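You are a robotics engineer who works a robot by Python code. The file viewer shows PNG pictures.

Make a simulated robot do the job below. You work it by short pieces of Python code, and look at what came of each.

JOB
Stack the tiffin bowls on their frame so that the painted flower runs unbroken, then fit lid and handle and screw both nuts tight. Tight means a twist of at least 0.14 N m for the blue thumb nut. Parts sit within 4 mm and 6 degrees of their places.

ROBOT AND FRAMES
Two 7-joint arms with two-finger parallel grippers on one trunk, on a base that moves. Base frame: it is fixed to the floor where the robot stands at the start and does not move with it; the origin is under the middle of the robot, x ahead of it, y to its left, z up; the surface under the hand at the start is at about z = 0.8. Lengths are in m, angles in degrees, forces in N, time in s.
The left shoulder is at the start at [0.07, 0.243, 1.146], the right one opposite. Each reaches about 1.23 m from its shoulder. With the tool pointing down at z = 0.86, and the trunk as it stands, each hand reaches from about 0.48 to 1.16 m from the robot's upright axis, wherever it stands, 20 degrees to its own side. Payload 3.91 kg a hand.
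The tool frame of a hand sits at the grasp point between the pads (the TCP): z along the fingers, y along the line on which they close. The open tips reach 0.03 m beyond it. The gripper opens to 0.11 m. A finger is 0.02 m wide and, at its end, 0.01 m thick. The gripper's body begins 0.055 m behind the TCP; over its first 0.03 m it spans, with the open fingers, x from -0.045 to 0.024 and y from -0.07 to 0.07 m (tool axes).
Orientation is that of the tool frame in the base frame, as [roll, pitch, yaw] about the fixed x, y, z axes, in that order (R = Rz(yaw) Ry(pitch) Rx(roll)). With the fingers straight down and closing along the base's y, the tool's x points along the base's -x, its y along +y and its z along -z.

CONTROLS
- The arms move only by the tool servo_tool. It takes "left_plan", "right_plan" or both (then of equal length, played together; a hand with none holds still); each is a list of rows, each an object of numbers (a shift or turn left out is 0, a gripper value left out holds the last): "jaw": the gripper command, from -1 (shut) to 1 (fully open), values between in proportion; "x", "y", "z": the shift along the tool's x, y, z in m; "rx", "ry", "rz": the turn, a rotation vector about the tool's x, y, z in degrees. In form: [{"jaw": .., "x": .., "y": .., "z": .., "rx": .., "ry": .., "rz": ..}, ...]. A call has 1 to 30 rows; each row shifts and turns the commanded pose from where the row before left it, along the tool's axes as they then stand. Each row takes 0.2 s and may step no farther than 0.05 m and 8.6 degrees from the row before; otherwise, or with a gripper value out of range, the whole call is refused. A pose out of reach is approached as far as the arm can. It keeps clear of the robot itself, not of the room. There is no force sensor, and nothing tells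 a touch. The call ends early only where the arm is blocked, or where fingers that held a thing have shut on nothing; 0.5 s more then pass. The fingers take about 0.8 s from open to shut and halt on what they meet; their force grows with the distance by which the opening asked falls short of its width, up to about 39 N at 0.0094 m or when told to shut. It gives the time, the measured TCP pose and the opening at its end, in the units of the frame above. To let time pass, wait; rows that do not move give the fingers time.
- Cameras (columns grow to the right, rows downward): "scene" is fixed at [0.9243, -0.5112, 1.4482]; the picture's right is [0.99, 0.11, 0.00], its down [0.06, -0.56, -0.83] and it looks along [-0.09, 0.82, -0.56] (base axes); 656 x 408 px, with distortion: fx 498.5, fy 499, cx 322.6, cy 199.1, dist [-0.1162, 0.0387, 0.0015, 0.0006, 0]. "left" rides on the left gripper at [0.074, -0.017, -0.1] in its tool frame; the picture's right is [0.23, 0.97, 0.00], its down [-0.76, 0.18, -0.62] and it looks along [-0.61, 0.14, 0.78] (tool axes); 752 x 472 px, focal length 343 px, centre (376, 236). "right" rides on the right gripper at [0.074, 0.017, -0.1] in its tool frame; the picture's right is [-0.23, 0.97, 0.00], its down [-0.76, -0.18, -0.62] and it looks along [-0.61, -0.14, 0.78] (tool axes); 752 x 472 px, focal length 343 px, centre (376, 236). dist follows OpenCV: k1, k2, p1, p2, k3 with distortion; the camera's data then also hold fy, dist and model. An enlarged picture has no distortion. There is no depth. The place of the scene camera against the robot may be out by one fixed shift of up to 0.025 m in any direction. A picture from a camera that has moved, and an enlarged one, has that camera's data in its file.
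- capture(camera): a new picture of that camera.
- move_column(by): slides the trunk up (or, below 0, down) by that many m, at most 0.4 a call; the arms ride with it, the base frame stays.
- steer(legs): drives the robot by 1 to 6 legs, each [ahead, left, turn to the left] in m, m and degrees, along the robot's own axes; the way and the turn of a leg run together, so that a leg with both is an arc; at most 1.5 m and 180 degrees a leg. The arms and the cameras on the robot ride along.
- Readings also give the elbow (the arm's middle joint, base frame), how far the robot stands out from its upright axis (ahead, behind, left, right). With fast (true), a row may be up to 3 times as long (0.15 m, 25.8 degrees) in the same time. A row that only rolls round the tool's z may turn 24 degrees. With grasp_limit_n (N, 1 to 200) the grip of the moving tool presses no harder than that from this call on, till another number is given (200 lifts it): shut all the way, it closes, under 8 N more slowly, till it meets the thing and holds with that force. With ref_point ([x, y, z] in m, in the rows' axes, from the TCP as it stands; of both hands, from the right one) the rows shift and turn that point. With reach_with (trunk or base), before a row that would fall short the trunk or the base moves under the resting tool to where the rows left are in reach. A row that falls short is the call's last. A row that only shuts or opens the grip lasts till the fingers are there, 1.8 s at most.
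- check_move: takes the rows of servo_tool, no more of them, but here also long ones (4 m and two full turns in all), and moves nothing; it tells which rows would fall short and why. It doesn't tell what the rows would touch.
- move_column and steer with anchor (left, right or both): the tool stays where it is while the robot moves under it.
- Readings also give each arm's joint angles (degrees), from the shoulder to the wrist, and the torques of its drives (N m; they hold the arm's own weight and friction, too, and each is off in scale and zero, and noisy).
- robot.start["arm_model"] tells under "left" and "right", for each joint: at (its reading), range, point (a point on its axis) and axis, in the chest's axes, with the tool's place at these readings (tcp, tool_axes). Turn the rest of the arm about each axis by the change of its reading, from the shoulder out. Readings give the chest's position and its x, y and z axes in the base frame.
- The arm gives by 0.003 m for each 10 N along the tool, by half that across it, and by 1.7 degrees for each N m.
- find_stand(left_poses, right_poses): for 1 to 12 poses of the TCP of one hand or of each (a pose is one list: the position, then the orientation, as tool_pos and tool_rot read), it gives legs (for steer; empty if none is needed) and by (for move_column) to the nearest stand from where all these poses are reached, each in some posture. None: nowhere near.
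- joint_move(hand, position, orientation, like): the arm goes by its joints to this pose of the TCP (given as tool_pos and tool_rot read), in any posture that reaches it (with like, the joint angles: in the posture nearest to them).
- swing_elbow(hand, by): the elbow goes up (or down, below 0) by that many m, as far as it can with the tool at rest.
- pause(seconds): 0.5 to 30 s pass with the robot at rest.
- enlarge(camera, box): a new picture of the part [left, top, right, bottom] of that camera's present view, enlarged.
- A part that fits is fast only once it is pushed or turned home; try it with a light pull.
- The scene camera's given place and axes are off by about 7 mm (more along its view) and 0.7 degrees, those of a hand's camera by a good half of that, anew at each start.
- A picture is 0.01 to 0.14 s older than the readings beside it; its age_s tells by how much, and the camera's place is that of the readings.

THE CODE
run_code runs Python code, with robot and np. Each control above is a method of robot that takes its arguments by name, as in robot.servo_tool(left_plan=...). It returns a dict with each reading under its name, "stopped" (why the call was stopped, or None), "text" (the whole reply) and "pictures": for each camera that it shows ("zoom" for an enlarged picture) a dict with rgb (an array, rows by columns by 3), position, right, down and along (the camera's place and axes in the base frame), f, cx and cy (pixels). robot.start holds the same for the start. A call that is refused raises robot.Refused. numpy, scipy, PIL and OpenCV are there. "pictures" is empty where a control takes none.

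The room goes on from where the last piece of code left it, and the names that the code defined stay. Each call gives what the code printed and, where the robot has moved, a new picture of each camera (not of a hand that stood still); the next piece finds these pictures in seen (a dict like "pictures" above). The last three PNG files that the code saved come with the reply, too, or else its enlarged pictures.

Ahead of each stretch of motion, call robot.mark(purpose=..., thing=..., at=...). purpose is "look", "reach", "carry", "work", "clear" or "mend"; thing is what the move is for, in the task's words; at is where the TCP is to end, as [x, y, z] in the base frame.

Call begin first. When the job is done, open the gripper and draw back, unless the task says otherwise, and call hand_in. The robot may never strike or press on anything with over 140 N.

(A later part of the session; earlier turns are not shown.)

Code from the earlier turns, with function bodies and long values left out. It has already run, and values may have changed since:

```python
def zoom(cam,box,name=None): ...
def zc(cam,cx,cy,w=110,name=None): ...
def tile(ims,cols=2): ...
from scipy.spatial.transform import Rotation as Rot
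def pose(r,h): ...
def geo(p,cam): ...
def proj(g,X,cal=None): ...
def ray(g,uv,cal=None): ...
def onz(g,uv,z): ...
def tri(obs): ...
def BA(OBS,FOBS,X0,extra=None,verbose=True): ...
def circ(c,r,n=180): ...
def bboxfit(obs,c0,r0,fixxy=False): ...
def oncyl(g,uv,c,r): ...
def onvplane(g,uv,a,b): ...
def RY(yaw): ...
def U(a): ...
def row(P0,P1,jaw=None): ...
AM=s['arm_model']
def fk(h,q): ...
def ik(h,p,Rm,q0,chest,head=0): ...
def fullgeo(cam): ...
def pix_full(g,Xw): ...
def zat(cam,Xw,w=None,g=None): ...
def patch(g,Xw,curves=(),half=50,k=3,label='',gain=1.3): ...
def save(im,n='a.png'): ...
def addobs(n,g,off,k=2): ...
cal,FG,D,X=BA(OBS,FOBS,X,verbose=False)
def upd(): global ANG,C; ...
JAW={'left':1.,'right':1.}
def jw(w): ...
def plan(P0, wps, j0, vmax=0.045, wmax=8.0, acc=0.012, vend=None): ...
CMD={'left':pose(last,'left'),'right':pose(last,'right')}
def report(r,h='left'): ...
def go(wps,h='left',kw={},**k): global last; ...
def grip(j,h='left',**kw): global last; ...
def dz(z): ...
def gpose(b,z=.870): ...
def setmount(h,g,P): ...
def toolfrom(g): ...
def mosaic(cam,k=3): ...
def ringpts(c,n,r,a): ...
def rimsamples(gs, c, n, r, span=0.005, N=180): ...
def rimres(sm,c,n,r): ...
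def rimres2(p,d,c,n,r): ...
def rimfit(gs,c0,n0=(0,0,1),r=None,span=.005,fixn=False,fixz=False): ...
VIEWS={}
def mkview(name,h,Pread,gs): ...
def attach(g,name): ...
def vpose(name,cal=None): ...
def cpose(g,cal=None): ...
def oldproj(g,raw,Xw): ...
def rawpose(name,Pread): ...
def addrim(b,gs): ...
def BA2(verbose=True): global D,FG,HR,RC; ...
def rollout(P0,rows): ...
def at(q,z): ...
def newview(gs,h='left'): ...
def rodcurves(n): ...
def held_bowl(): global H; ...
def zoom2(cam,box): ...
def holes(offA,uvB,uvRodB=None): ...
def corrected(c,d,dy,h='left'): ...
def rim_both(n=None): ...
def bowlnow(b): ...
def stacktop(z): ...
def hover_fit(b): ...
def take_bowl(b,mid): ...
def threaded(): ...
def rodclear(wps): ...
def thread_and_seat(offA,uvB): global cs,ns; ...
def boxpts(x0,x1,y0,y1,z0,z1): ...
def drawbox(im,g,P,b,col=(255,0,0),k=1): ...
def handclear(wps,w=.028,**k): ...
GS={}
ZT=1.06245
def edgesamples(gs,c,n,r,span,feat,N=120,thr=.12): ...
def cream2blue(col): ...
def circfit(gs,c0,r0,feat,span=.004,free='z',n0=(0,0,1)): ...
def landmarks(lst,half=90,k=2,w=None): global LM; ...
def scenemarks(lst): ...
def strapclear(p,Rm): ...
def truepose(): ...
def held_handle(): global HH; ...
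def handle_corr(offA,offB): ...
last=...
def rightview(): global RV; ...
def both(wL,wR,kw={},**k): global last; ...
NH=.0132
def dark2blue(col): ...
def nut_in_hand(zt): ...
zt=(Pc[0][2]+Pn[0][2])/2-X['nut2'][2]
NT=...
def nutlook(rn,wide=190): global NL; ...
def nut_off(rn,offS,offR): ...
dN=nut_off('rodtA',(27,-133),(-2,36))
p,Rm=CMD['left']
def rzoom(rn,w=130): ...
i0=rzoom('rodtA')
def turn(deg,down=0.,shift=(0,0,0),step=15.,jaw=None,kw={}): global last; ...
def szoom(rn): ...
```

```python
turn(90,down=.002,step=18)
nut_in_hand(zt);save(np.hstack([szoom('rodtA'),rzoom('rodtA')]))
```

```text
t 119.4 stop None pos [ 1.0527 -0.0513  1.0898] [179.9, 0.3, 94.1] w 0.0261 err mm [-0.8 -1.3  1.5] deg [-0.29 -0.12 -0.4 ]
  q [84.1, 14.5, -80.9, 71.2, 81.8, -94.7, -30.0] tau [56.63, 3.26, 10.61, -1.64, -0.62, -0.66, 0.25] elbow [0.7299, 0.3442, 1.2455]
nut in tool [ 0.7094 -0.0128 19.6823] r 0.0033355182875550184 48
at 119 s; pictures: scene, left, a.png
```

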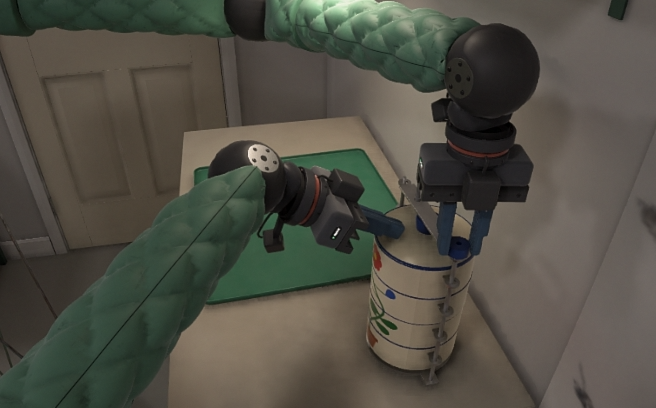

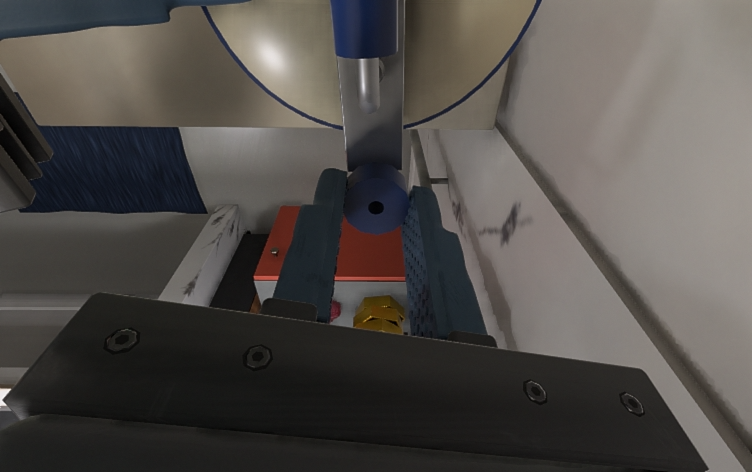

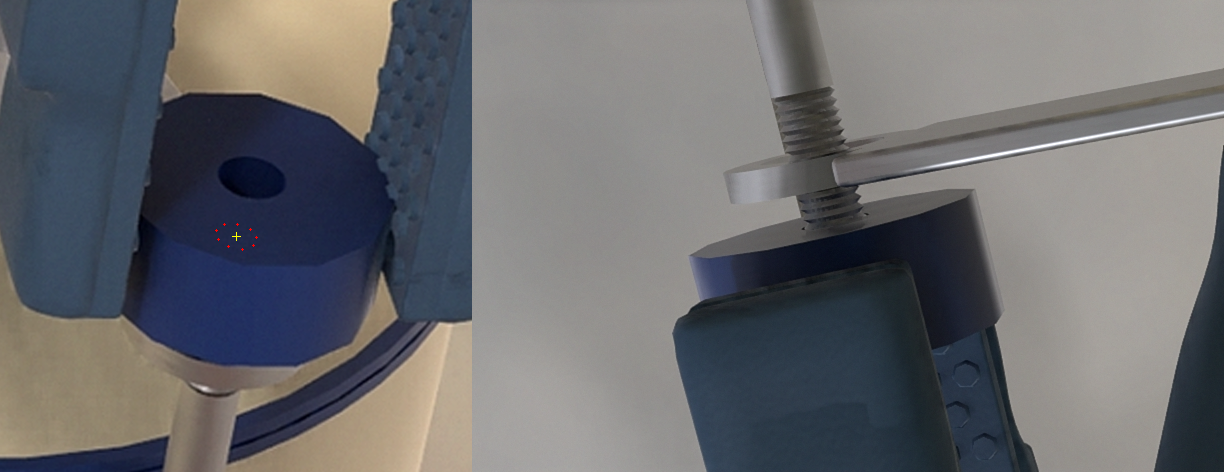

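```python
def axes(h,q):
    m=AM[h];Rm=np.eye(3);ax=[]
    for i in range(7):
        a=np.array(m['axis'][i]);a=a/np.linalg.norm(a);ax.append(Rm@a);Rm=Rm@Rot.from_rotvec(a*np.radians(q[i]-m['at'][i])).as_matrix()
    return np.array(ax)
FREE=[([80.1,13.4,-72.8,71.5,75.3,-100.5,149.5],[60.57,.48,14.83,1.65,-.07,.25,.15]),([79.8,13.5,-72.9,71.3,75.0,-100.2,149.2],[60.5,1.49,14.21,1.63,-.2,.37,.18]),
([81.5,23.0,-75.2,81.6,80.0,-99.5,-13.7],[58.93,2.7,15.77,1.12,-.2,.25,.26]),([79.4,22.6,-76.9,80.6,78.3,-97.0,-14.1],[58.93,3.15,15.69,1.29,-.12,.2,.22]),
([56.8,53.9,-66.7,86.4,70.8,-84.3,123.9],[44.48,18.36,15.38,2.91,-.1,.37,.12]),([56.3,53.5,-68.0,85.1,70.7,-82.3,123.5],[44.16,17.91,15.04,2.4,-.21,.33,.11]),
([61.5,56.3,-72.7,99.8,73.1,-85.4,61.1],[42.13,15.18,15.76,2.32,-.24,.18,.17]),([58.9,68.0,-81.4,128.0,67.8,-80.9,-9.2],[30.55,17.62,13.08,3.53,-.17,.25,.21]),
([65.6,38.0,-75.1,92.4,70.5,-89.9,58.9],[50.16,8.46,15.48,3.55,-.19,.25,.2]),([75.9,24.3,-77.7,89.8,76.3,-96.2,-7.6],[55.81,3.06,15.54,1.61,-.23,.21,.27]),
([54.5,77.3,-75.6,127.8,70.9,-78.5,75.6],[25.7,21.52,12.58,2.48,-.24,.27,.16]),([56.0,40.9,-71.4,116.1,64.6,-96.4,98.6],[42.7,9.7,13.98,5.08,-.12,.22,.16]),
([68.1,23.3,-82.5,85.0,69.4,-86.6,-8.8],[55.03,3.13,15.39,3.62,-.16,.25,.28]),([57.4,69.5,-51.5,124.6,84.9,-102.1,50.8],[31.78,18.95,13.88,-.7,-.07,.2,.19]),
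([48.6,64.0,-57.3,101.7,72.0,-87.6,44.2],[35.8,24.4,15.5,2.6,-.13,.24,.21])]
def greg(q):
    t,Rm,pts=fk('left',q);ax=axes('left',q);zz=np.array([0,0,9.81])
    ms=[((pts[2]+pts[3])/2,3),(pts[3],3),((pts[4]+pts[5])/2,5),(pts[5],5),(t-.1*Rm[:,2],7),(t-.1*Rm[:,2]+.08*Rm[:,0],7)]
    return np.hstack([np.array([[ax[i]@np.cross(c-pts[i],zz) if i<k else 0 for c,k in ms] for i in range(7)]),np.eye(7)])
SG=np.array([.5,.5,.3,.35,.07,.07,.05])
GP=np.linalg.lstsq(np.vstack([greg(q)/SG[:,None] for q,_ in FREE]),np.concatenate([np.array(t)/SG for _,t in FREE]),rcond=None)[0]
print(GP,np.std([greg(q)@GP-t for q,t in FREE],axis=0))
def wrench(r=None):
    r=r or last;q=r['left_joint angles'];t,Rm,pts=fk('left',q);ax=axes('left',q);c=t+Rm[:,2]*.026
    J=np.array([np.append(np.cross(ax[i],c-pts[i]),ax[i][2]) for i in range(7)])
    w=-np.linalg.lstsq(J/SG[:,None],(np.array(r['left_joint torques'])-greg(q)@GP)/SG,rcond=None)[0];print('  F on hand',np.round(w[:3],1),'Mz',round(w[3],2));return w
w=wrench()
```

```text
[ 24.3688 -10.5266   1.1222   0.6035   1.8414   0.0481   4.8009   1.7099  -1.3108  -1.9343  -0.1515   0.2521   0.1927] [0.3228 0.3792 0.2189 0.2942 0.0583 0.0426 0.0497]
  F on hand [ 0.7 -4.1  6.2] Mz -0.05
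at 119 s; pictures: none, as the robot has not moved
```

```python
i1=rzoom('rodtA')
turn(128,down=.0,shift=(.0001,-.001,0),step=19);w=wrench()
nut_in_hand(zt);i2=rzoom('rodtA');save(np.hstack([szoom('rodtA'),i2]))
```

```text
t 121.4 stop None pos [ 1.052  -0.0508  1.0886] [-179.9, 0.1, -33.8] w 0.0261 err mm [-1.  -0.8  0.3] deg [ 0.14  0.03 -0.3 ]
  q [86.4, 14.8, -84.6, 71.3, 84.9, -92.8, -157.6] tau [58.21, 1.64, 14.22, -1.61, -0.24, 0.49, 0.23] elbow [0.7319, 0.3444, 1.2623]
  F on hand [-0.9  0.5  2.9] Mz -0.05
nut in tool [ 0.6835 -0.0351 19.6823] r 0.003326070806528571 46
at 121 s; pictures: scene, left, a.png
```

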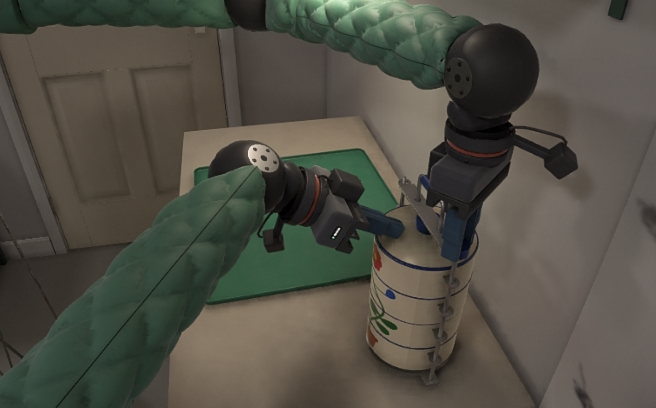

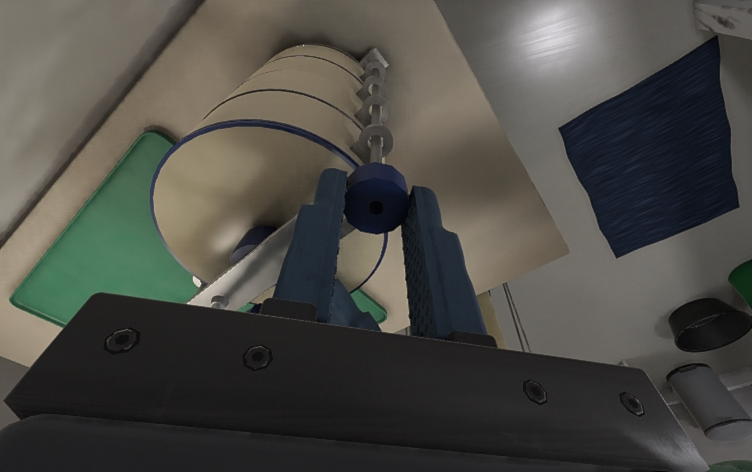

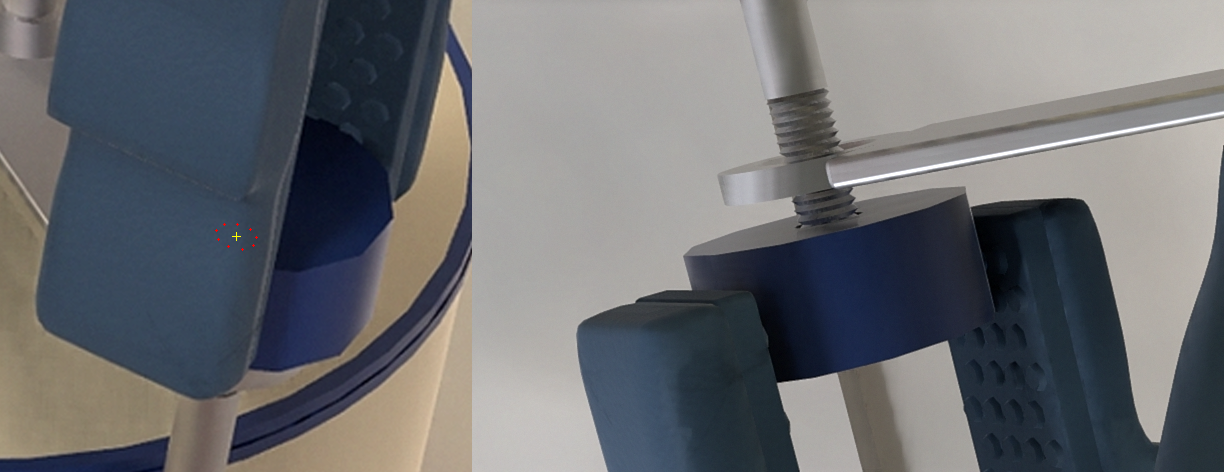

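```python
PITCH=.001
def stroke(back,fwd,lim=20,shift=(0,0,0),w=.036):
    global last,NT
    p,Rm=CMD['left'];c=p+Rm@NT+np.array(shift);NT=np.array([0,0,NT[2]]);rows=[{'jaw':jw(w)}];Pp=CMD['left']
    def ramp(d):
        n=int(np.ceil(d/25.+.5));v=np.ones(n);v[-1]=.5;return np.cumsum(v)/v.sum()*d
    for a in ramp(back):
        Rn=Rot.from_euler('z',a,degrees=True).as_matrix()@Rm;Pn=(c-Rn@NT,Rn);rows.append(row(Pp,Pn));Pp=Pn
    last=robot.servo_tool(left_plan=rows,fast=True);CMD['left']=Pp;JAW['left']=jw(w);report(last);wrench()
    if last['stopped']: print(last['text']);return
    Rm=Pp[1];rows=[{'jaw':-1.}]
    for a in ramp(fwd):
        Rn=Rot.from_euler('z',-a,degrees=True).as_matrix()@Rm;Pn=(c-Rn@NT-dz(PITCH*a/360),Rn);rows.append(row(Pp,Pn));Pp=Pn
    last=robot.servo_tool(left_plan=rows,fast=True,grasp_limit_n=lim);CMD['left']=Pp;JAW['left']=-1;report(last)
    if last['stopped']: print(last['text'])
    return wrench()
w=stroke(319,326)
nut_in_hand(zt);i3=rzoom('rodtA');save(np.hstack([szoom('rodtA'),i3]))
```

```text
t 125.3 stop None pos [ 1.0524 -0.052   1.0873] [-179.6, 0.2, -74.5] w 0.0363 err mm [-1.2 -1.6 -1. ] deg [ 0.3  -0.33 -0.  ]
  q [79.1, 13.2, -72.6, 71.3, 74.1, -100.1, 160.4] tau [58.32, 0.87, 14.27, 1.98, -0.2, 0.19, 0.16] elbow [0.7254, 0.3304, 1.2107]
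  F on hand [ 0.2 -0.3  1.6] Mz 0.03
t 129.4 stop None pos [ 1.0535 -0.0525  1.0861] [-179.7, -0.2, -40.8] w 0.027 err mm [-0.1 -2.1 -1.3] deg [ 0.1  -0.35 -0.3 ]
  q [86.7, 14.7, -85.5, 71.4, 85.0, -91.9, -164.4] tau [61.57, 0.03, 15.66, -0.01, 0.48, -0.23, 0.34] elbow [0.7319, 0.3439, 1.2696]
  F on hand [ 4.  -0.2 -1.6] Mz -0.15
nut in tool [-2.9805  0.295  19.6823] r 0.0033725352267777197 45
at 129 s; pictures: scene, left, a.png
```

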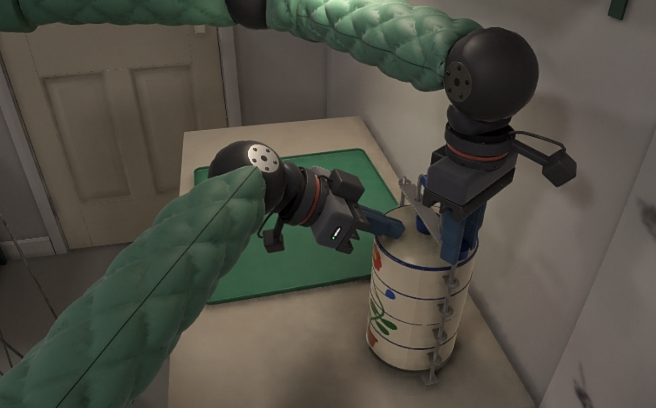

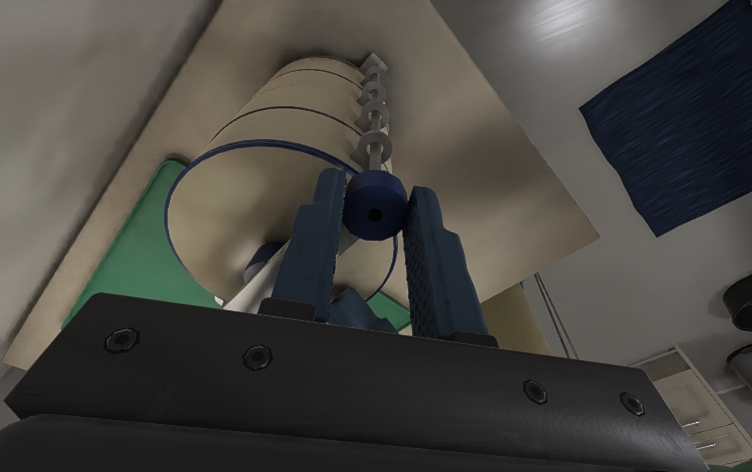

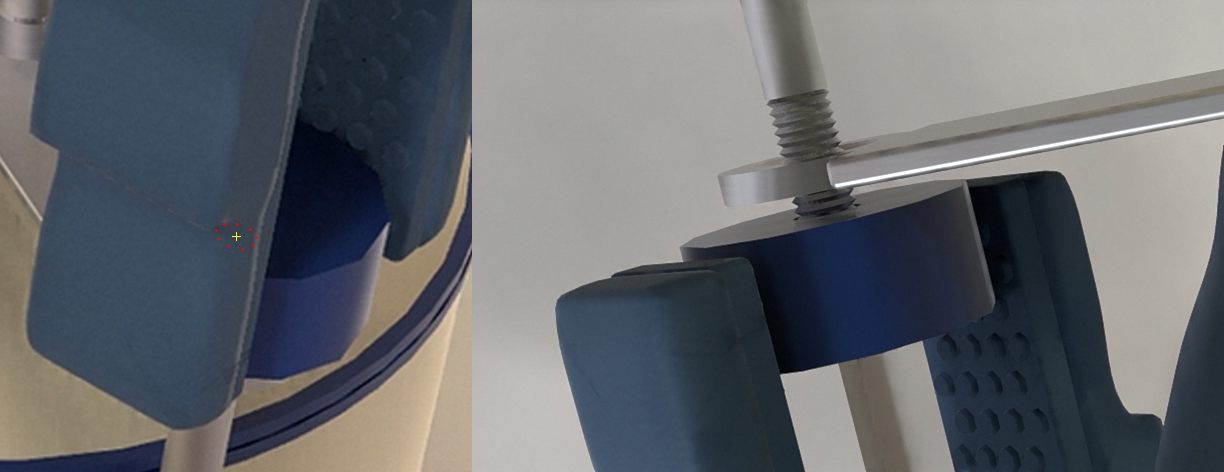

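```python
def ramp(d,m=25.):
    n=int(np.ceil(d/m+.5));v=np.ones(n);v[-1]=.5;return np.cumsum(v)/v.sum()*d
def wind_back(back,shift=(0,0,0),w=.036):
    global last,NT
    p,Rm=CMD['left'];c=p+Rm@NT+np.array(shift);NT=np.array([0,0,NT[2]]);rows=[{'jaw':jw(w)}];Pp=CMD['left']
    for a in ramp(back):
        Rn=Rot.from_euler('z',a,degrees=True).as_matrix()@Rm;Pn=(c-Rn@NT,Rn);rows.append(row(Pp,Pn));Pp=Pn
    last=robot.servo_tool(left_plan=rows,fast=True);CMD['left']=Pp;JAW['left']=jw(w);report(last)
    assert not last['stopped'],last['text']
    P=VIEWS[newview([fullgeo('left')])];c,_=nut_in_hand(P[0][2]-ZN);return c
def wind_on(fwd,c,lim=20,m=25.):
    global last,ZN
    p,Rm=CMD['left'];rows=[];Pp=CMD['left']
    if np.hypot(*c[:2])>.0005:
        p=p+Rm@at(c,0);Pp=(p,Rm);rows.append(row(CMD['left'],Pp,-1))
    rows.append({'jaw':-1.})
    for a in ramp(fwd,m):
        Rn=Rot.from_euler('z',-a,degrees=True).as_matrix()@Rm;Pn=(p-dz(PITCH*a/360),Rn);rows.append(row(Pp,Pn));Pp=Pn
    last=robot.servo_tool(left_plan=rows,fast=True,grasp_limit_n=lim);CMD['left']=Pp;JAW['left']=-1;report(last);ZN-=PITCH*fwd/360
    if last['stopped']: print(last['text'])
    return wrench()
ZN=1.0558+NH
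c=wind_back(330,shift=(-.0004,.0013,.0017))
w=wind_on(330,c);i4=rzoom('rodtA');ims=[i4]
if abs(w[3])<.17:
    c=wind_back(330);w=wind_on(330,c);ims.append(rzoom('rodtA'))
save(np.hstack(ims))
```

```text
t 133.5 stop None pos [ 1.0515 -0.05    1.088 ] [-179.9, 0.4, -70.6] w 0.0357 err mm [-1.7 -0.9 -1.1] deg [ 0.41  0.04 -0.1 ]
  q [79.0, 13.3, -72.3, 71.4, 74.1, -100.6, 164.2] tau [60.77, 1.73, 13.95, 2.56, -0.16, 0.37, 0.17] elbow [0.7255, 0.3336, 1.205]
nut in tool [ 1.3085 -0.1604 19.3132] r 0.003323365691914662 48
t 137.2 stop None pos [ 1.0527 -0.0526  1.0863] [-179.7, 0.1, -40.6] w 0.027 err mm [-1.  -2.3 -1.9] deg [ 0.29 -0.12 -0.1 ]
  q [86.8, 14.6, -85.5, 71.1, 85.2, -92.2, -164.3] tau [60.02, 1.04, 14.97, -0.76, -0.11, 0.64, 0.23] elbow [0.733, 0.3428, 1.2675]
  F on hand [-0.6  1.4  1.1] Mz -0.04
t 141.0 stop None pos [ 1.0526 -0.0532  1.0868] [-179.8, 0.3, -70.1] w 0.0359 err mm [-1.1 -2.9 -1.4] deg [ 0.35 -0.09  0.4 ]
  q [79.3, 13.2, -72.8, 71.0, 74.4, -100.0, 164.5] tau [60.87, 1.18, 13.79, 2.71, -0.23, 0.26, 0.16] elbow [0.7304, 0.3305, 1.2072]
nut in tool [-0.6484  0.9154 18.384 ] r 0.003331844304481389 48
t 144.8 stop None pos [ 1.0521 -0.0513  1.0856] [-179.9, 0.1, -40.4] w 0.0269 err mm [-0.6 -1.3 -1.7] deg [0.14 0.01 0.1 ]
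  q [87.2, 14.7, -86.3, 71.3, 85.9, -91.8, -164.1] tau [59.58, 1.22, 14.84, -1.47, -0.12, 0.26, 0.22] elbow [0.7326, 0.3435, 1.2691]
  F on hand [0.3 0.1 1.2] Mz -0.03
at 145 s; pictures: scene, a.png
```

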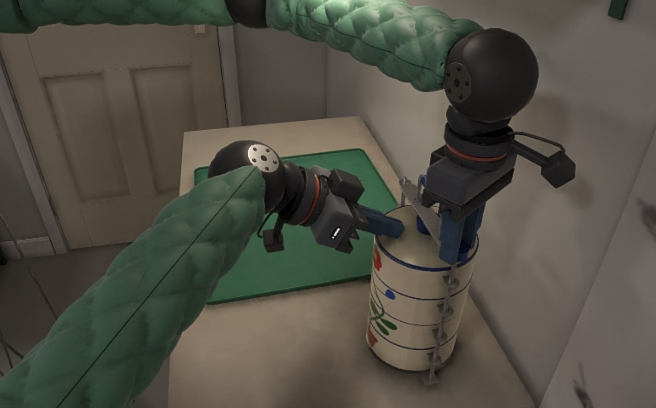

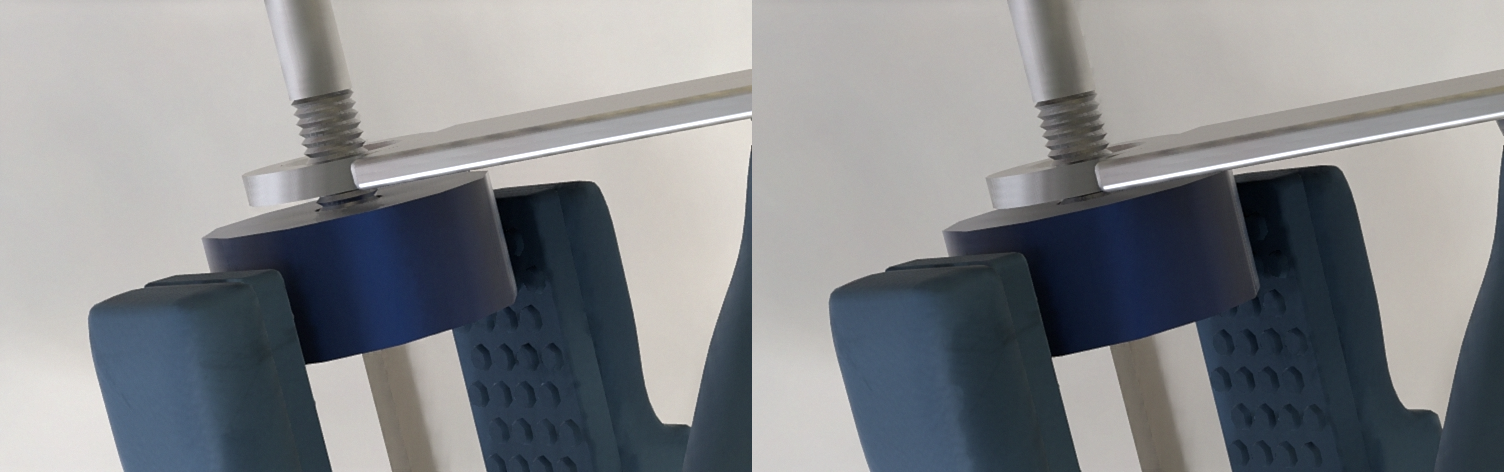

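```python
c=wind_back(330,shift=(0,0,.0008));w=wind_on(210,c,lim=25)
def rwide():
    g=zoom2('right',[200,90,600,341]);return np.clip(g['rgb']*1.4,0,255).astype(np.uint8)
save(tile([rzoom('rodtA'),rzoom('rodtB')]))
```

```text
t 148.6 stop None pos [ 1.0506 -0.0518  1.086 ] [179.9, 0.2, -70.4] w 0.0357 err mm [-2.1 -1.8 -2.1] deg [0.16 0.16 0.1 ]
  q [79.3, 13.3, -73.0, 71.2, 74.8, -100.1, 164.6] tau [61.1, 1.0, 13.67, 1.99, -0.22, 0.26, 0.11] elbow [0.7285, 0.334, 1.2078]
nut in tool [ 0.4544 -0.5568 18.8782] r 0.0033200707304627598 48
t 151.8 stop None pos [ 1.052  -0.0512  1.0849] [-179.8, -0.3, 79.7] w 0.0269 err mm [-1.3 -1.  -2.6] deg [0.33 0.14 0.2 ]
  q [86.2, 14.5, -84.8, 71.0, 84.6, -92.8, -44.2] tau [61.71, 1.25, 15.68, -1.45, -0.39, 0.29, 0.13] elbow [0.7313, 0.3433, 1.2611]
  F on hand [-0.9 -0.1 -0.9] Mz 0.06
at 152 s; pictures: scene, left, a.png
```

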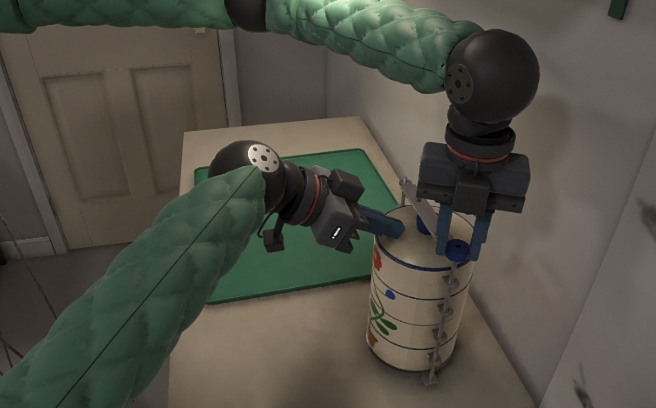

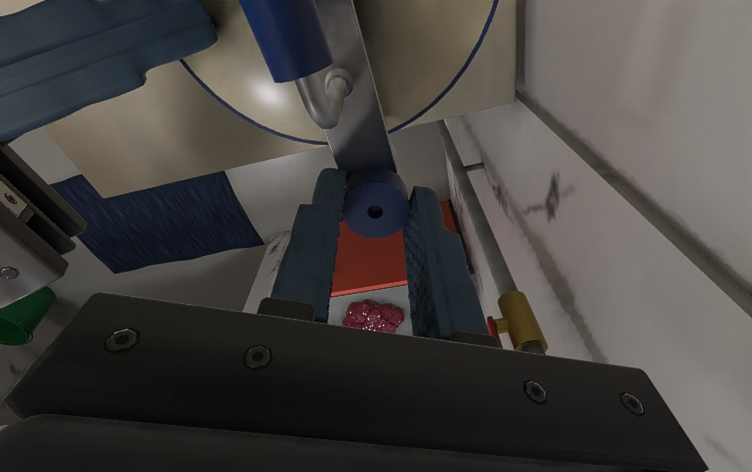

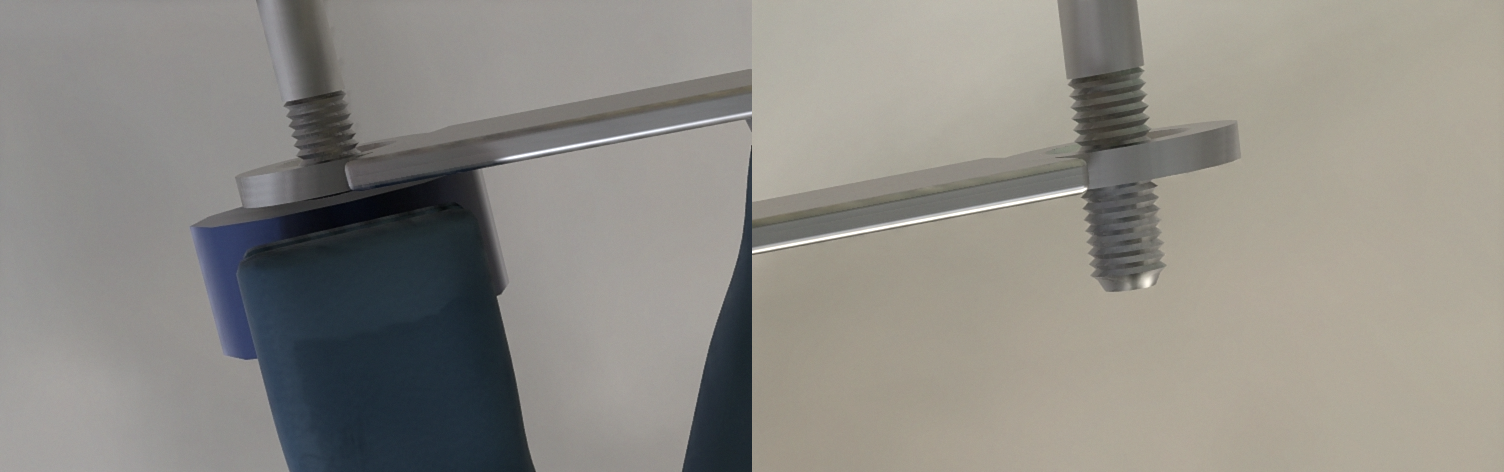

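```python
for i in range(6):
    turn(20,step=20);w=wrench()
    if w[3]>.16: break
save(tile([rzoom('rodtA'),rzoom('rodtB')]))
```

```text
t 152.4 stop None pos [ 1.0519 -0.0525  1.0847] [-179.9, 0.1, 60.0] w 0.0268 err mm [-1.4 -2.3 -2.8] deg [-0.04  0.14  0.5 ]
  q [86.0, 14.6, -84.4, 71.2, 84.5, -92.7, -63.8] tau [63.1, 2.43, 15.27, -2.32, -0.95, 0.25, -0.16] elbow [0.7287, 0.3441, 1.2601]
  F on hand [-2.9 -1.8 -1.2] Mz 0.35
at 152 s; pictures: scene, left, a.png
```

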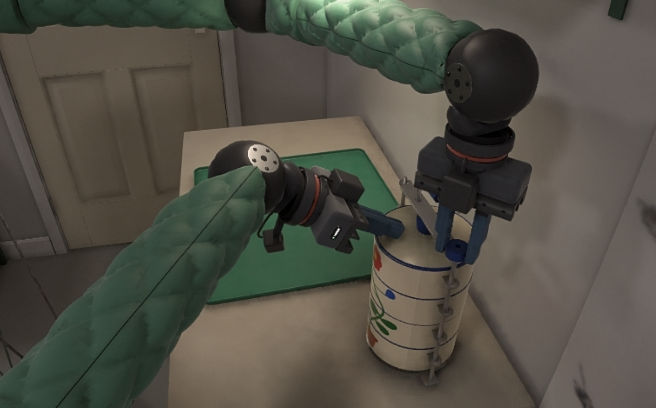

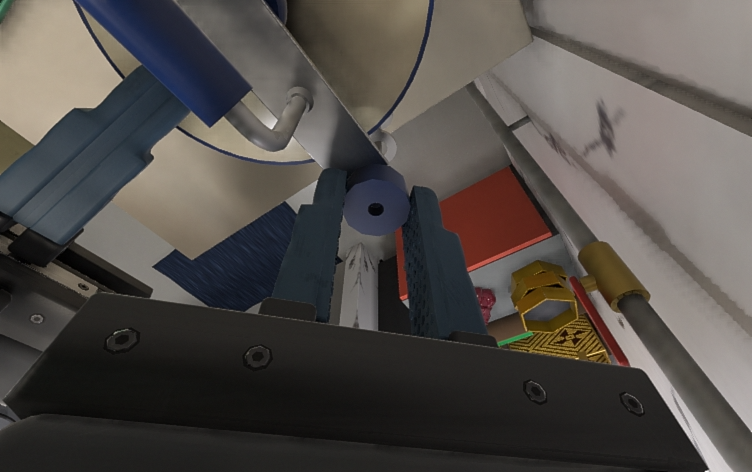

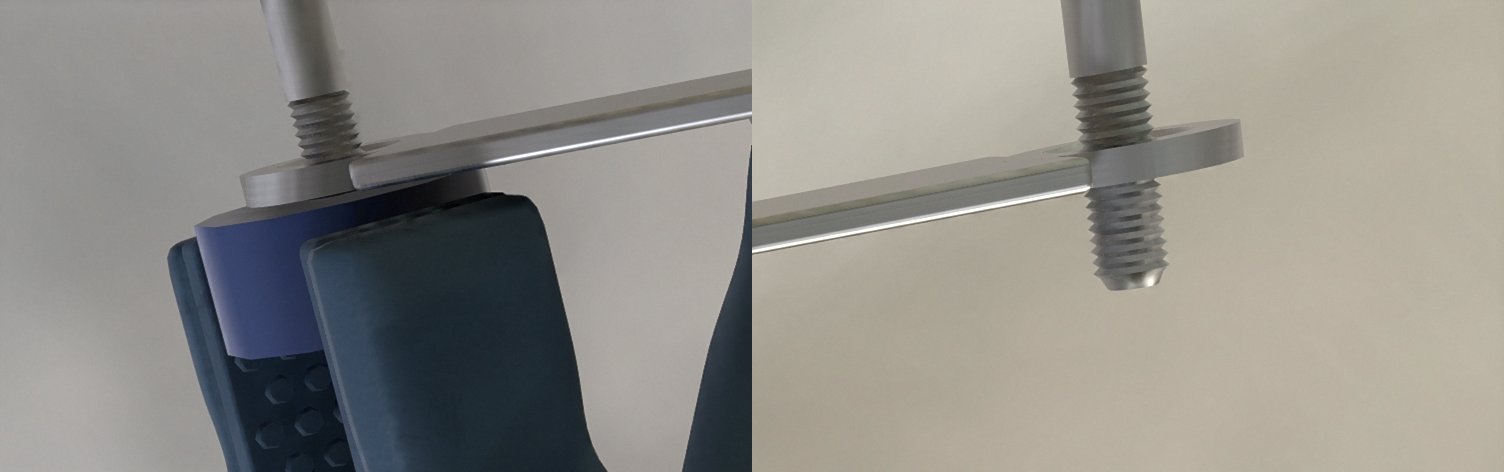

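```python
ws=[]
for i in range(3):
    last=robot.pause(seconds=.5);ws.append(wrench())
print(np.mean(ws,0));report(last)
c,g=nut_in_hand(.0185);save(np.hstack([np.clip(g['rgb']*1.5,0,255).astype(np.uint8),szoom('rodtA')]))
```

```text
F on hand [-3.6 -1.8 -1.1] Mz 0.29
  F on hand [-2.9 -2.4 -1.8] Mz 0.36
  F on hand [-3.6 -2.  -1.2] Mz 0.34
[-3.3598 -2.0799 -1.3706  0.3267]
t 153.9 stop None pos [ 1.0519 -0.0525  1.0847] [-179.9, 0.1, 59.9] w 0.0268 err mm [-1.4 -2.3 -2.8] deg [-0.04  0.14  0.4 ]
  q [85.9, 14.6, -84.4, 71.1, 84.5, -92.7, -63.9] tau [62.67, 4.11, 15.64, -2.43, -1.04, 0.33, -0.15] elbow [0.7287, 0.3441, 1.2601]
nut in tool [ 0.7185 -0.0378 18.5   ] r 0.0033326840099875883 48
at 154 s; pictures: scene, a.png
```

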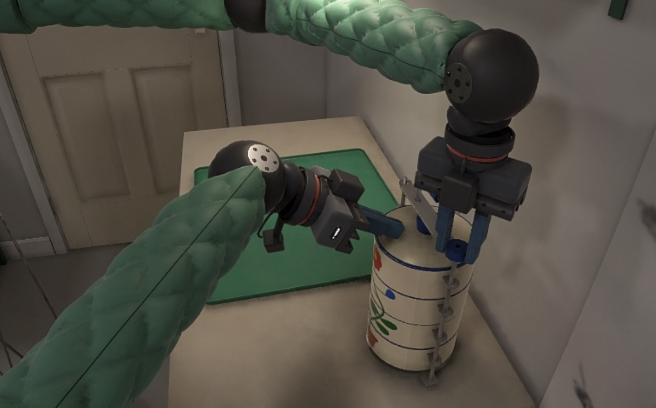

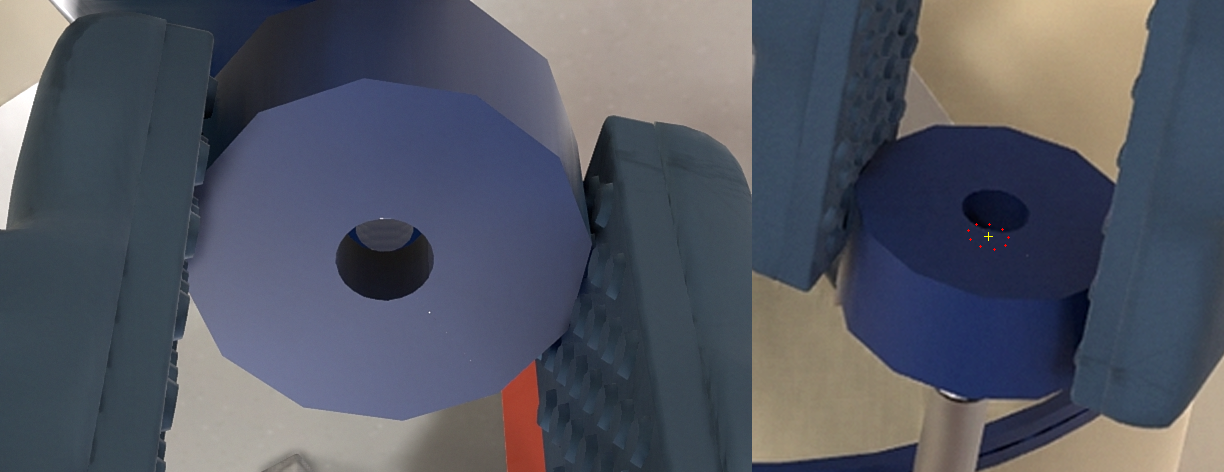

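```python
p,Rm=CMD['left']
robot.mark(purpose='clear',thing='thumb nut',at=at(p,1.15).tolist())
grip(jw(.038))
q=at(X['nut1'],.8372)+[.002,.001,0];Rg=RY(184.3)
robot.mark(purpose='reach',thing='second thumb nut',at=q.tolist())
go([(at(p,1.15),Rm,None,.02),(np.array([.96,.17,1.15]),RY(115),None,.05),(at(q,.93),Rg,jw(.04),.04),(at(q,.861),Rg,None,0)],vend=.008,wmax=8.5)
ims=landmarks([('nut1',.0033)]);Pn=VIEWS[LM['v']];print(Pn[0],Rot.from_matrix(Pn[1]).as_euler('xyz',degrees=True))
c,g=nut_in_hand(Pn[0][2]-X['nut1'][2])
save(tile(ims+scenemarks([('rodtA',.002),('rodtB',.002),('rodbA',.003)]),4));report(last,'right')
```

```text
t 155.0 stop None pos [ 1.0521 -0.0525  1.0838] [-179.9, 0.2, 59.3] w 0.0372 err mm [-1.2 -2.3 -3.7] deg [-0.12  0.19 -0.2 ]
  q [86.0, 14.6, -84.5, 71.2, 84.5, -92.7, -64.4] tau [60.73, 2.22, 15.56, -0.86, -0.24, 0.34, 0.23] elbow [0.7287, 0.3441, 1.2601]
22 rows
t 160.5 stop None pos [0.8073 0.399  0.8603] [-179.9, 0.1, -176.1] w 0.0405 err mm [ 0.3  0.6 -0.7] deg [-0.09 -0.11 -0.4 ]
  q [66.2, 65.0, -87.5, 109.4, 73.4, -75.2, 50.2] tau [36.23, 14.91, 15.0, 1.69, -0.15, 0.17, 0.26] elbow [0.4409, 0.7172, 1.1902]
[0.8076 0.3979 0.8599] [-179.9033    0.0918 -176.1111]
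nut in tool [ 2.4121  0.0532 42.116 ] r 0.0033343332346501406 48
t 160.5 stop None pos [0.9629 0.0035 1.0519] [-179.9, 60.4, -160.1] w 0.0001 err mm [-0.7  0.3  7.2] deg [ 0.09 -0.39 -0.19]
  q [68.8, 35.5, -80.9, 112.0, -161.6, 61.7, -111.8] tau [39.16, -0.84, 10.78, 0.76, 1.36, 1.04, -0.61] elbow [0.632, -0.5273, 1.1339]
at 160 s; pictures: scene, left, a.png
```

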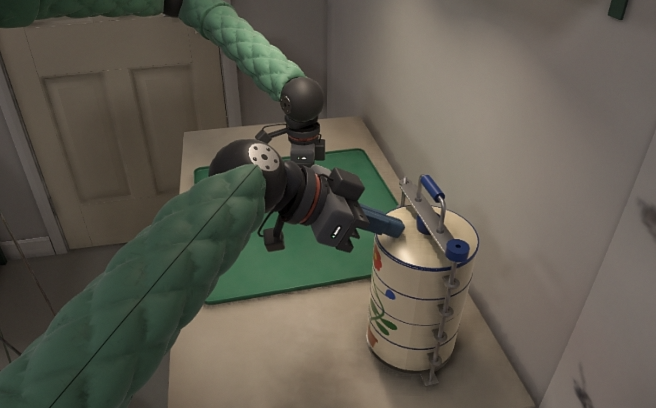

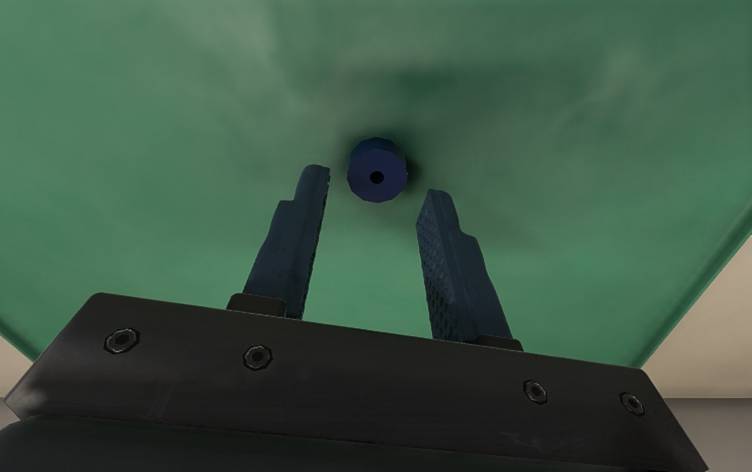

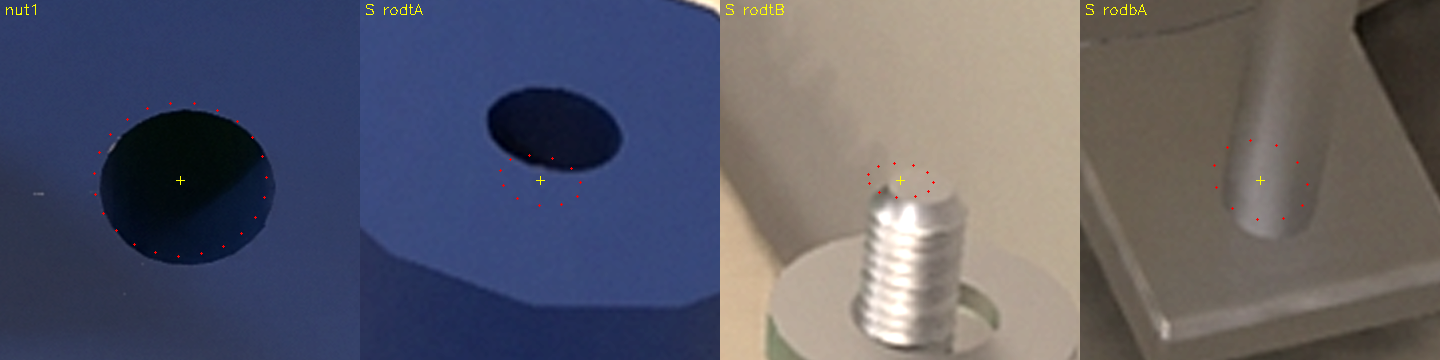

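```python
X['rodtB']=onz(GS['rodtB'],proj(GS['rodtB'],X['rodtB'])+np.array([20,4])/4,ZT);print(X['rodtB'])
q=CMD['left'][0]+Pn[1]@at(c,0)+dz(.8372-Pn[0][2]);Rg=CMD['left'][1]
go([(q,Rg,jw(.036),0)],acc=.005,vend=.003)
Pn=VIEWS[newview([fullgeo('left')])]
grip(-1,grasp_limit_n=35)
Pc=VIEWS[newview([fullgeo('left')])];zt=(Pc[0][2]+Pn[0][2])/2-X['nut1'][2]
NT,g1=nut_in_hand(zt)
if .022<last['left_width']<.030:
    Rf=RY(283);pf=X['rodtB']-Rf@NT+[.0005,.0015,0];zh=ZT+NH+zt+.007
    wps=[(at(q,.93),Rg,None,.05),(np.array([.955,.19,1.13]),RY(265),None,.04),(at(pf,1.13),Rf,None,.018),(at(pf,zh),Rf,None,0)]
    rows,_=plan(CMD['left'],wps,-1,vend=.005);print(robot.check_move(left_plan=rows)['text'])
    robot.mark(purpose='carry',thing='second thumb nut',at=at(pf,zh-.011).tolist())
    go(wps,vend=.005,wmax=8.5);wrench()
    NT,g2=nut_in_hand(zt);rightview();nutlook('rodtB')
```

```text
[0.9977 0.1053 1.0624]
4 rows
t 161.9 stop None pos [0.8053 0.3979 0.8377] [-179.9, 0.0, -175.6] w 0.0377 err mm [ 0.7 -0.3 -0.6] deg [-0.1  -0.01  0.1 ]
  q [64.6, 64.5, -87.8, 108.3, 72.2, -73.6, 50.6] tau [36.63, 15.05, 14.79, 2.27, -0.17, 0.2, 0.23] elbow [0.4419, 0.7156, 1.1835]
t 163.0 stop None pos [0.8052 0.3976 0.8382] [179.8, 0.0, -175.6] w 0.0259 err mm [ 0.6 -0.6 -0.1] deg [0.2  0.02 0.1 ]
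  q [64.6, 64.4, -87.9, 108.3, 72.2, -73.9, 50.7] tau [34.42, 15.78, 13.71, 1.19, -0.1, 0.2, 0.17] elbow [0.4417, 0.7167, 1.1839]
nut in tool [ 0.2717  0.0185 20.2952] r 0.0033470873850839325 48
every row is in reach
21 rows
t 168.1 stop None pos [0.9986 0.1044 1.1   ] [-179.9, 0.3, -77.4] w 0.0259 err mm [ 0.5 -2.7 -2.9] deg [ 0.31 -0.03 -0.4 ]
  q [82.6, 31.5, -78.8, 88.4, 82.8, -97.0, 158.5] tau [55.65, 3.07, 16.94, 0.16, -0.16, 0.31, 0.16] elbow [0.6801, 0.4945, 1.2425]
  F on hand [ 0.   0.1 -0.7] Mz 0.03
nut in tool [ 0.2498  0.0243 20.2952] r 0.0033489326248510184 47
top by readings - tip [ 0.9676  0.0913 17.8491] tip px in right [389.5852 236.8101]
at 168 s; pictures: scene, left, a.png
```

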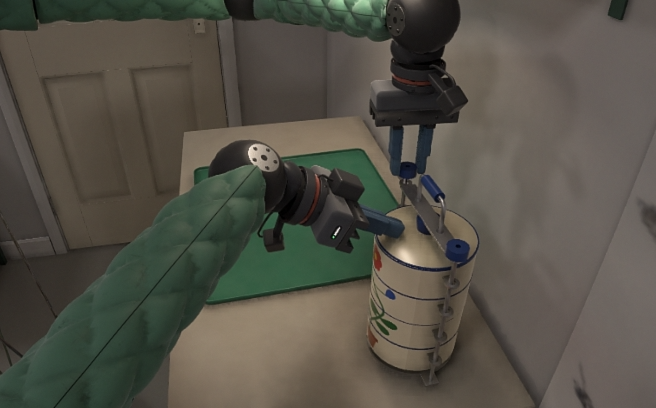

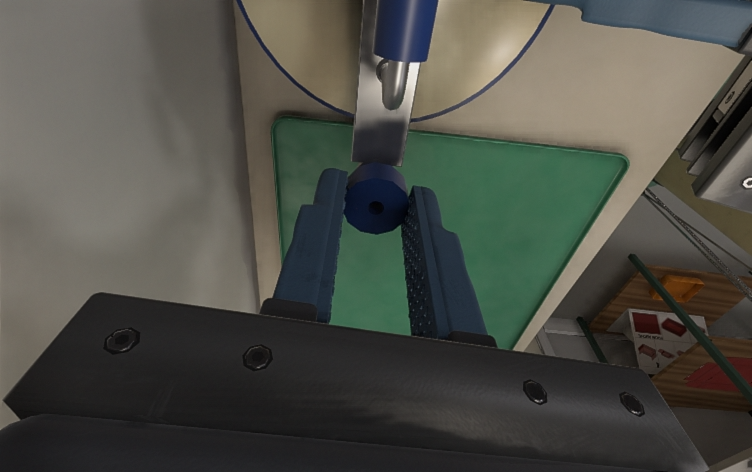

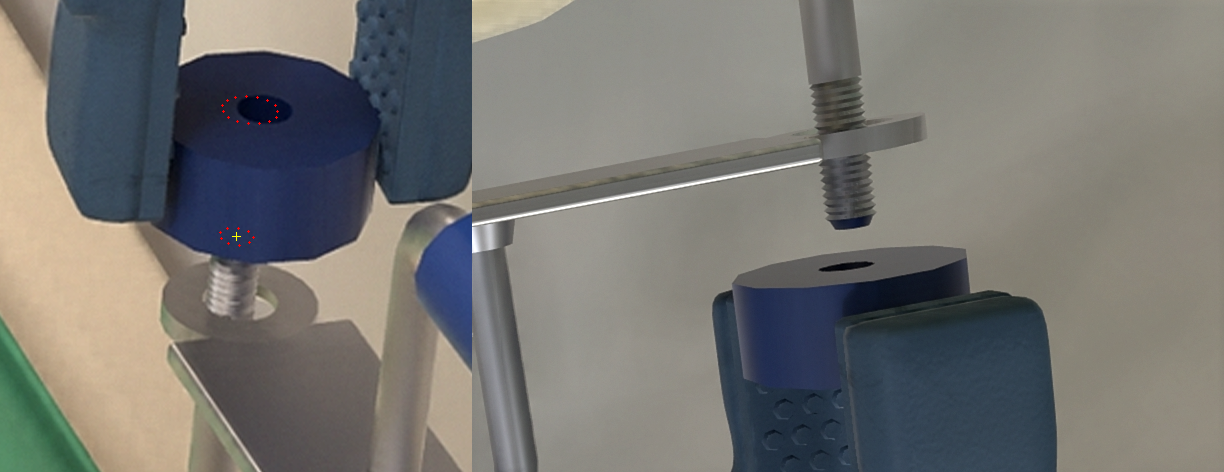

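```python
dN=nut_off('rodtB',(27,-127),(-6,38))
p,Rm=CMD['left'];Z0=p[2]-dN[2];p=p-at(dN,0)*.8
go([(p-dz(.002),Rm,None,.001),(at(p,Z0-.001),Rm,None,0)],acc=.0015);wrench()
nutlook('rodtB')
```

```text
nut bottom - tip mm [ 1.515  -0.3878  5.0853] [-0.0452 -0.0846 -0.0374 -0.0344]
4 rows
t 169.1 stop None pos [0.9961 0.1055 1.0958] [-179.9, 0.3, -77.4] w 0.0259 err mm [-0.8 -1.9 -1.1] deg [ 0.31 -0.03 -0.4 ]
  q [82.3, 31.7, -78.9, 88.7, 82.6, -96.8, 158.5] tau [56.08, 2.69, 16.56, -0.23, -0.16, 0.31, 0.16] elbow [0.6775, 0.4949, 1.2406]
  F on hand [-0.1  0.1 -0.5] Mz 0.03
top by readings - tip [-0.5015  0.6974 13.3656] tip px in right [389.5852 236.8101]
at 169 s; pictures: scene, left, a.png
```

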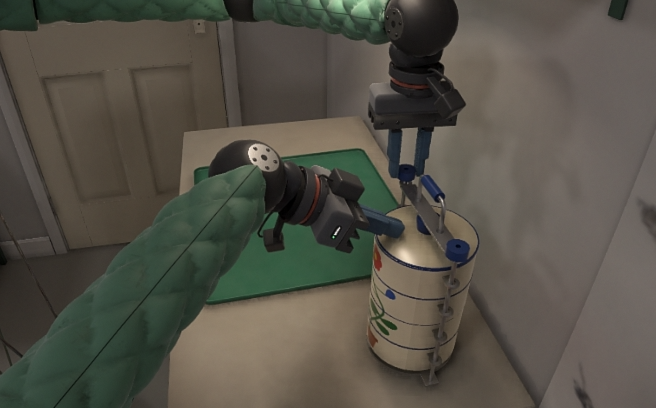

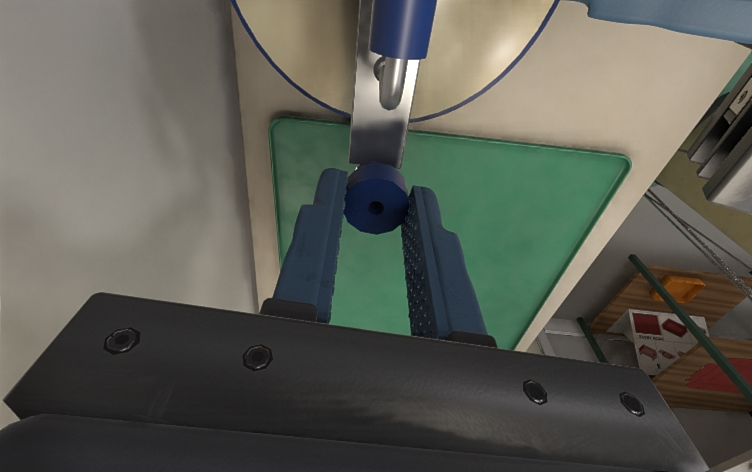

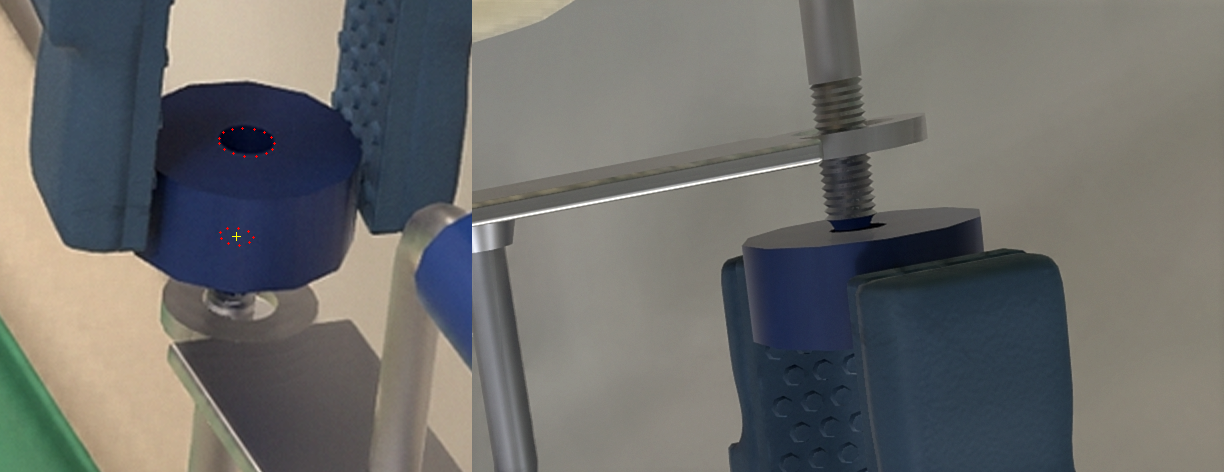

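```python
dN=nut_off('rodtB',(10,-96),(6,0))
robot.mark(purpose='work',thing='second thumb nut',at=at(X['rodtB'],1.086).tolist())
p,Rm=CMD['left'];Z0=p[2]-dN[2];zr0=last['left_tool_pos'][2]-dN[2];p=p-at(dN,0)*.9
go([(p-dz(.001),Rm,None,.0005),(at(p,Z0-.006),Rm,None,0)],acc=.0012);w=wrench()
i0=rzoom('rodtB')
turn(100,down=.0008,step=20,shift=at(w[:3],0)*.00015);w=wrench()
print('depth',zr0-last['left_tool_pos'][2]);nut_in_hand(zt)
save(np.hstack([i0,rzoom('rodtB')]))
```

```text
nut bottom - tip mm [-0.0783  0.7964  0.1265] [-0.3558 -0.6837 -0.2968 -0.2725]
4 rows
t 170.0 stop None pos [0.9963 0.1048 1.09  ] [-179.9, 0.2, -77.4] w 0.0259 err mm [-0.7 -1.8 -0.7] deg [ 0.22 -0.05 -0.4 ]
  q [82.0, 31.6, -78.9, 88.6, 82.3, -96.5, 158.5] tau [53.4, 2.31, 14.97, -0.71, -0.26, 0.49, 0.18] elbow [0.6757, 0.4936, 1.2355]
  F on hand [-1.   0.6  3. ] Mz 0.01
t 171.5 stop None pos [0.9979 0.1046 1.0902] [-179.9, 0.1, -177.2] w 0.0259 err mm [ 0.8 -1.9  0.3] deg [-0.09 -0.1  -0.2 ]
  q [84.0, 31.9, -81.8, 88.5, 84.3, -94.4, 58.9] tau [51.41, 2.77, 13.57, -0.6, -0.16, 0.37, 0.21] elbow [0.6767, 0.4979, 1.2492]
  F on hand [-0.4  0.4  5.4] Mz -0.02
depth 0.005473500986352908
nut in tool [ 0.3254  0.0123 20.2952] r 0.003338123632494031 34
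at 171 s; pictures: scene, left, a.png
```

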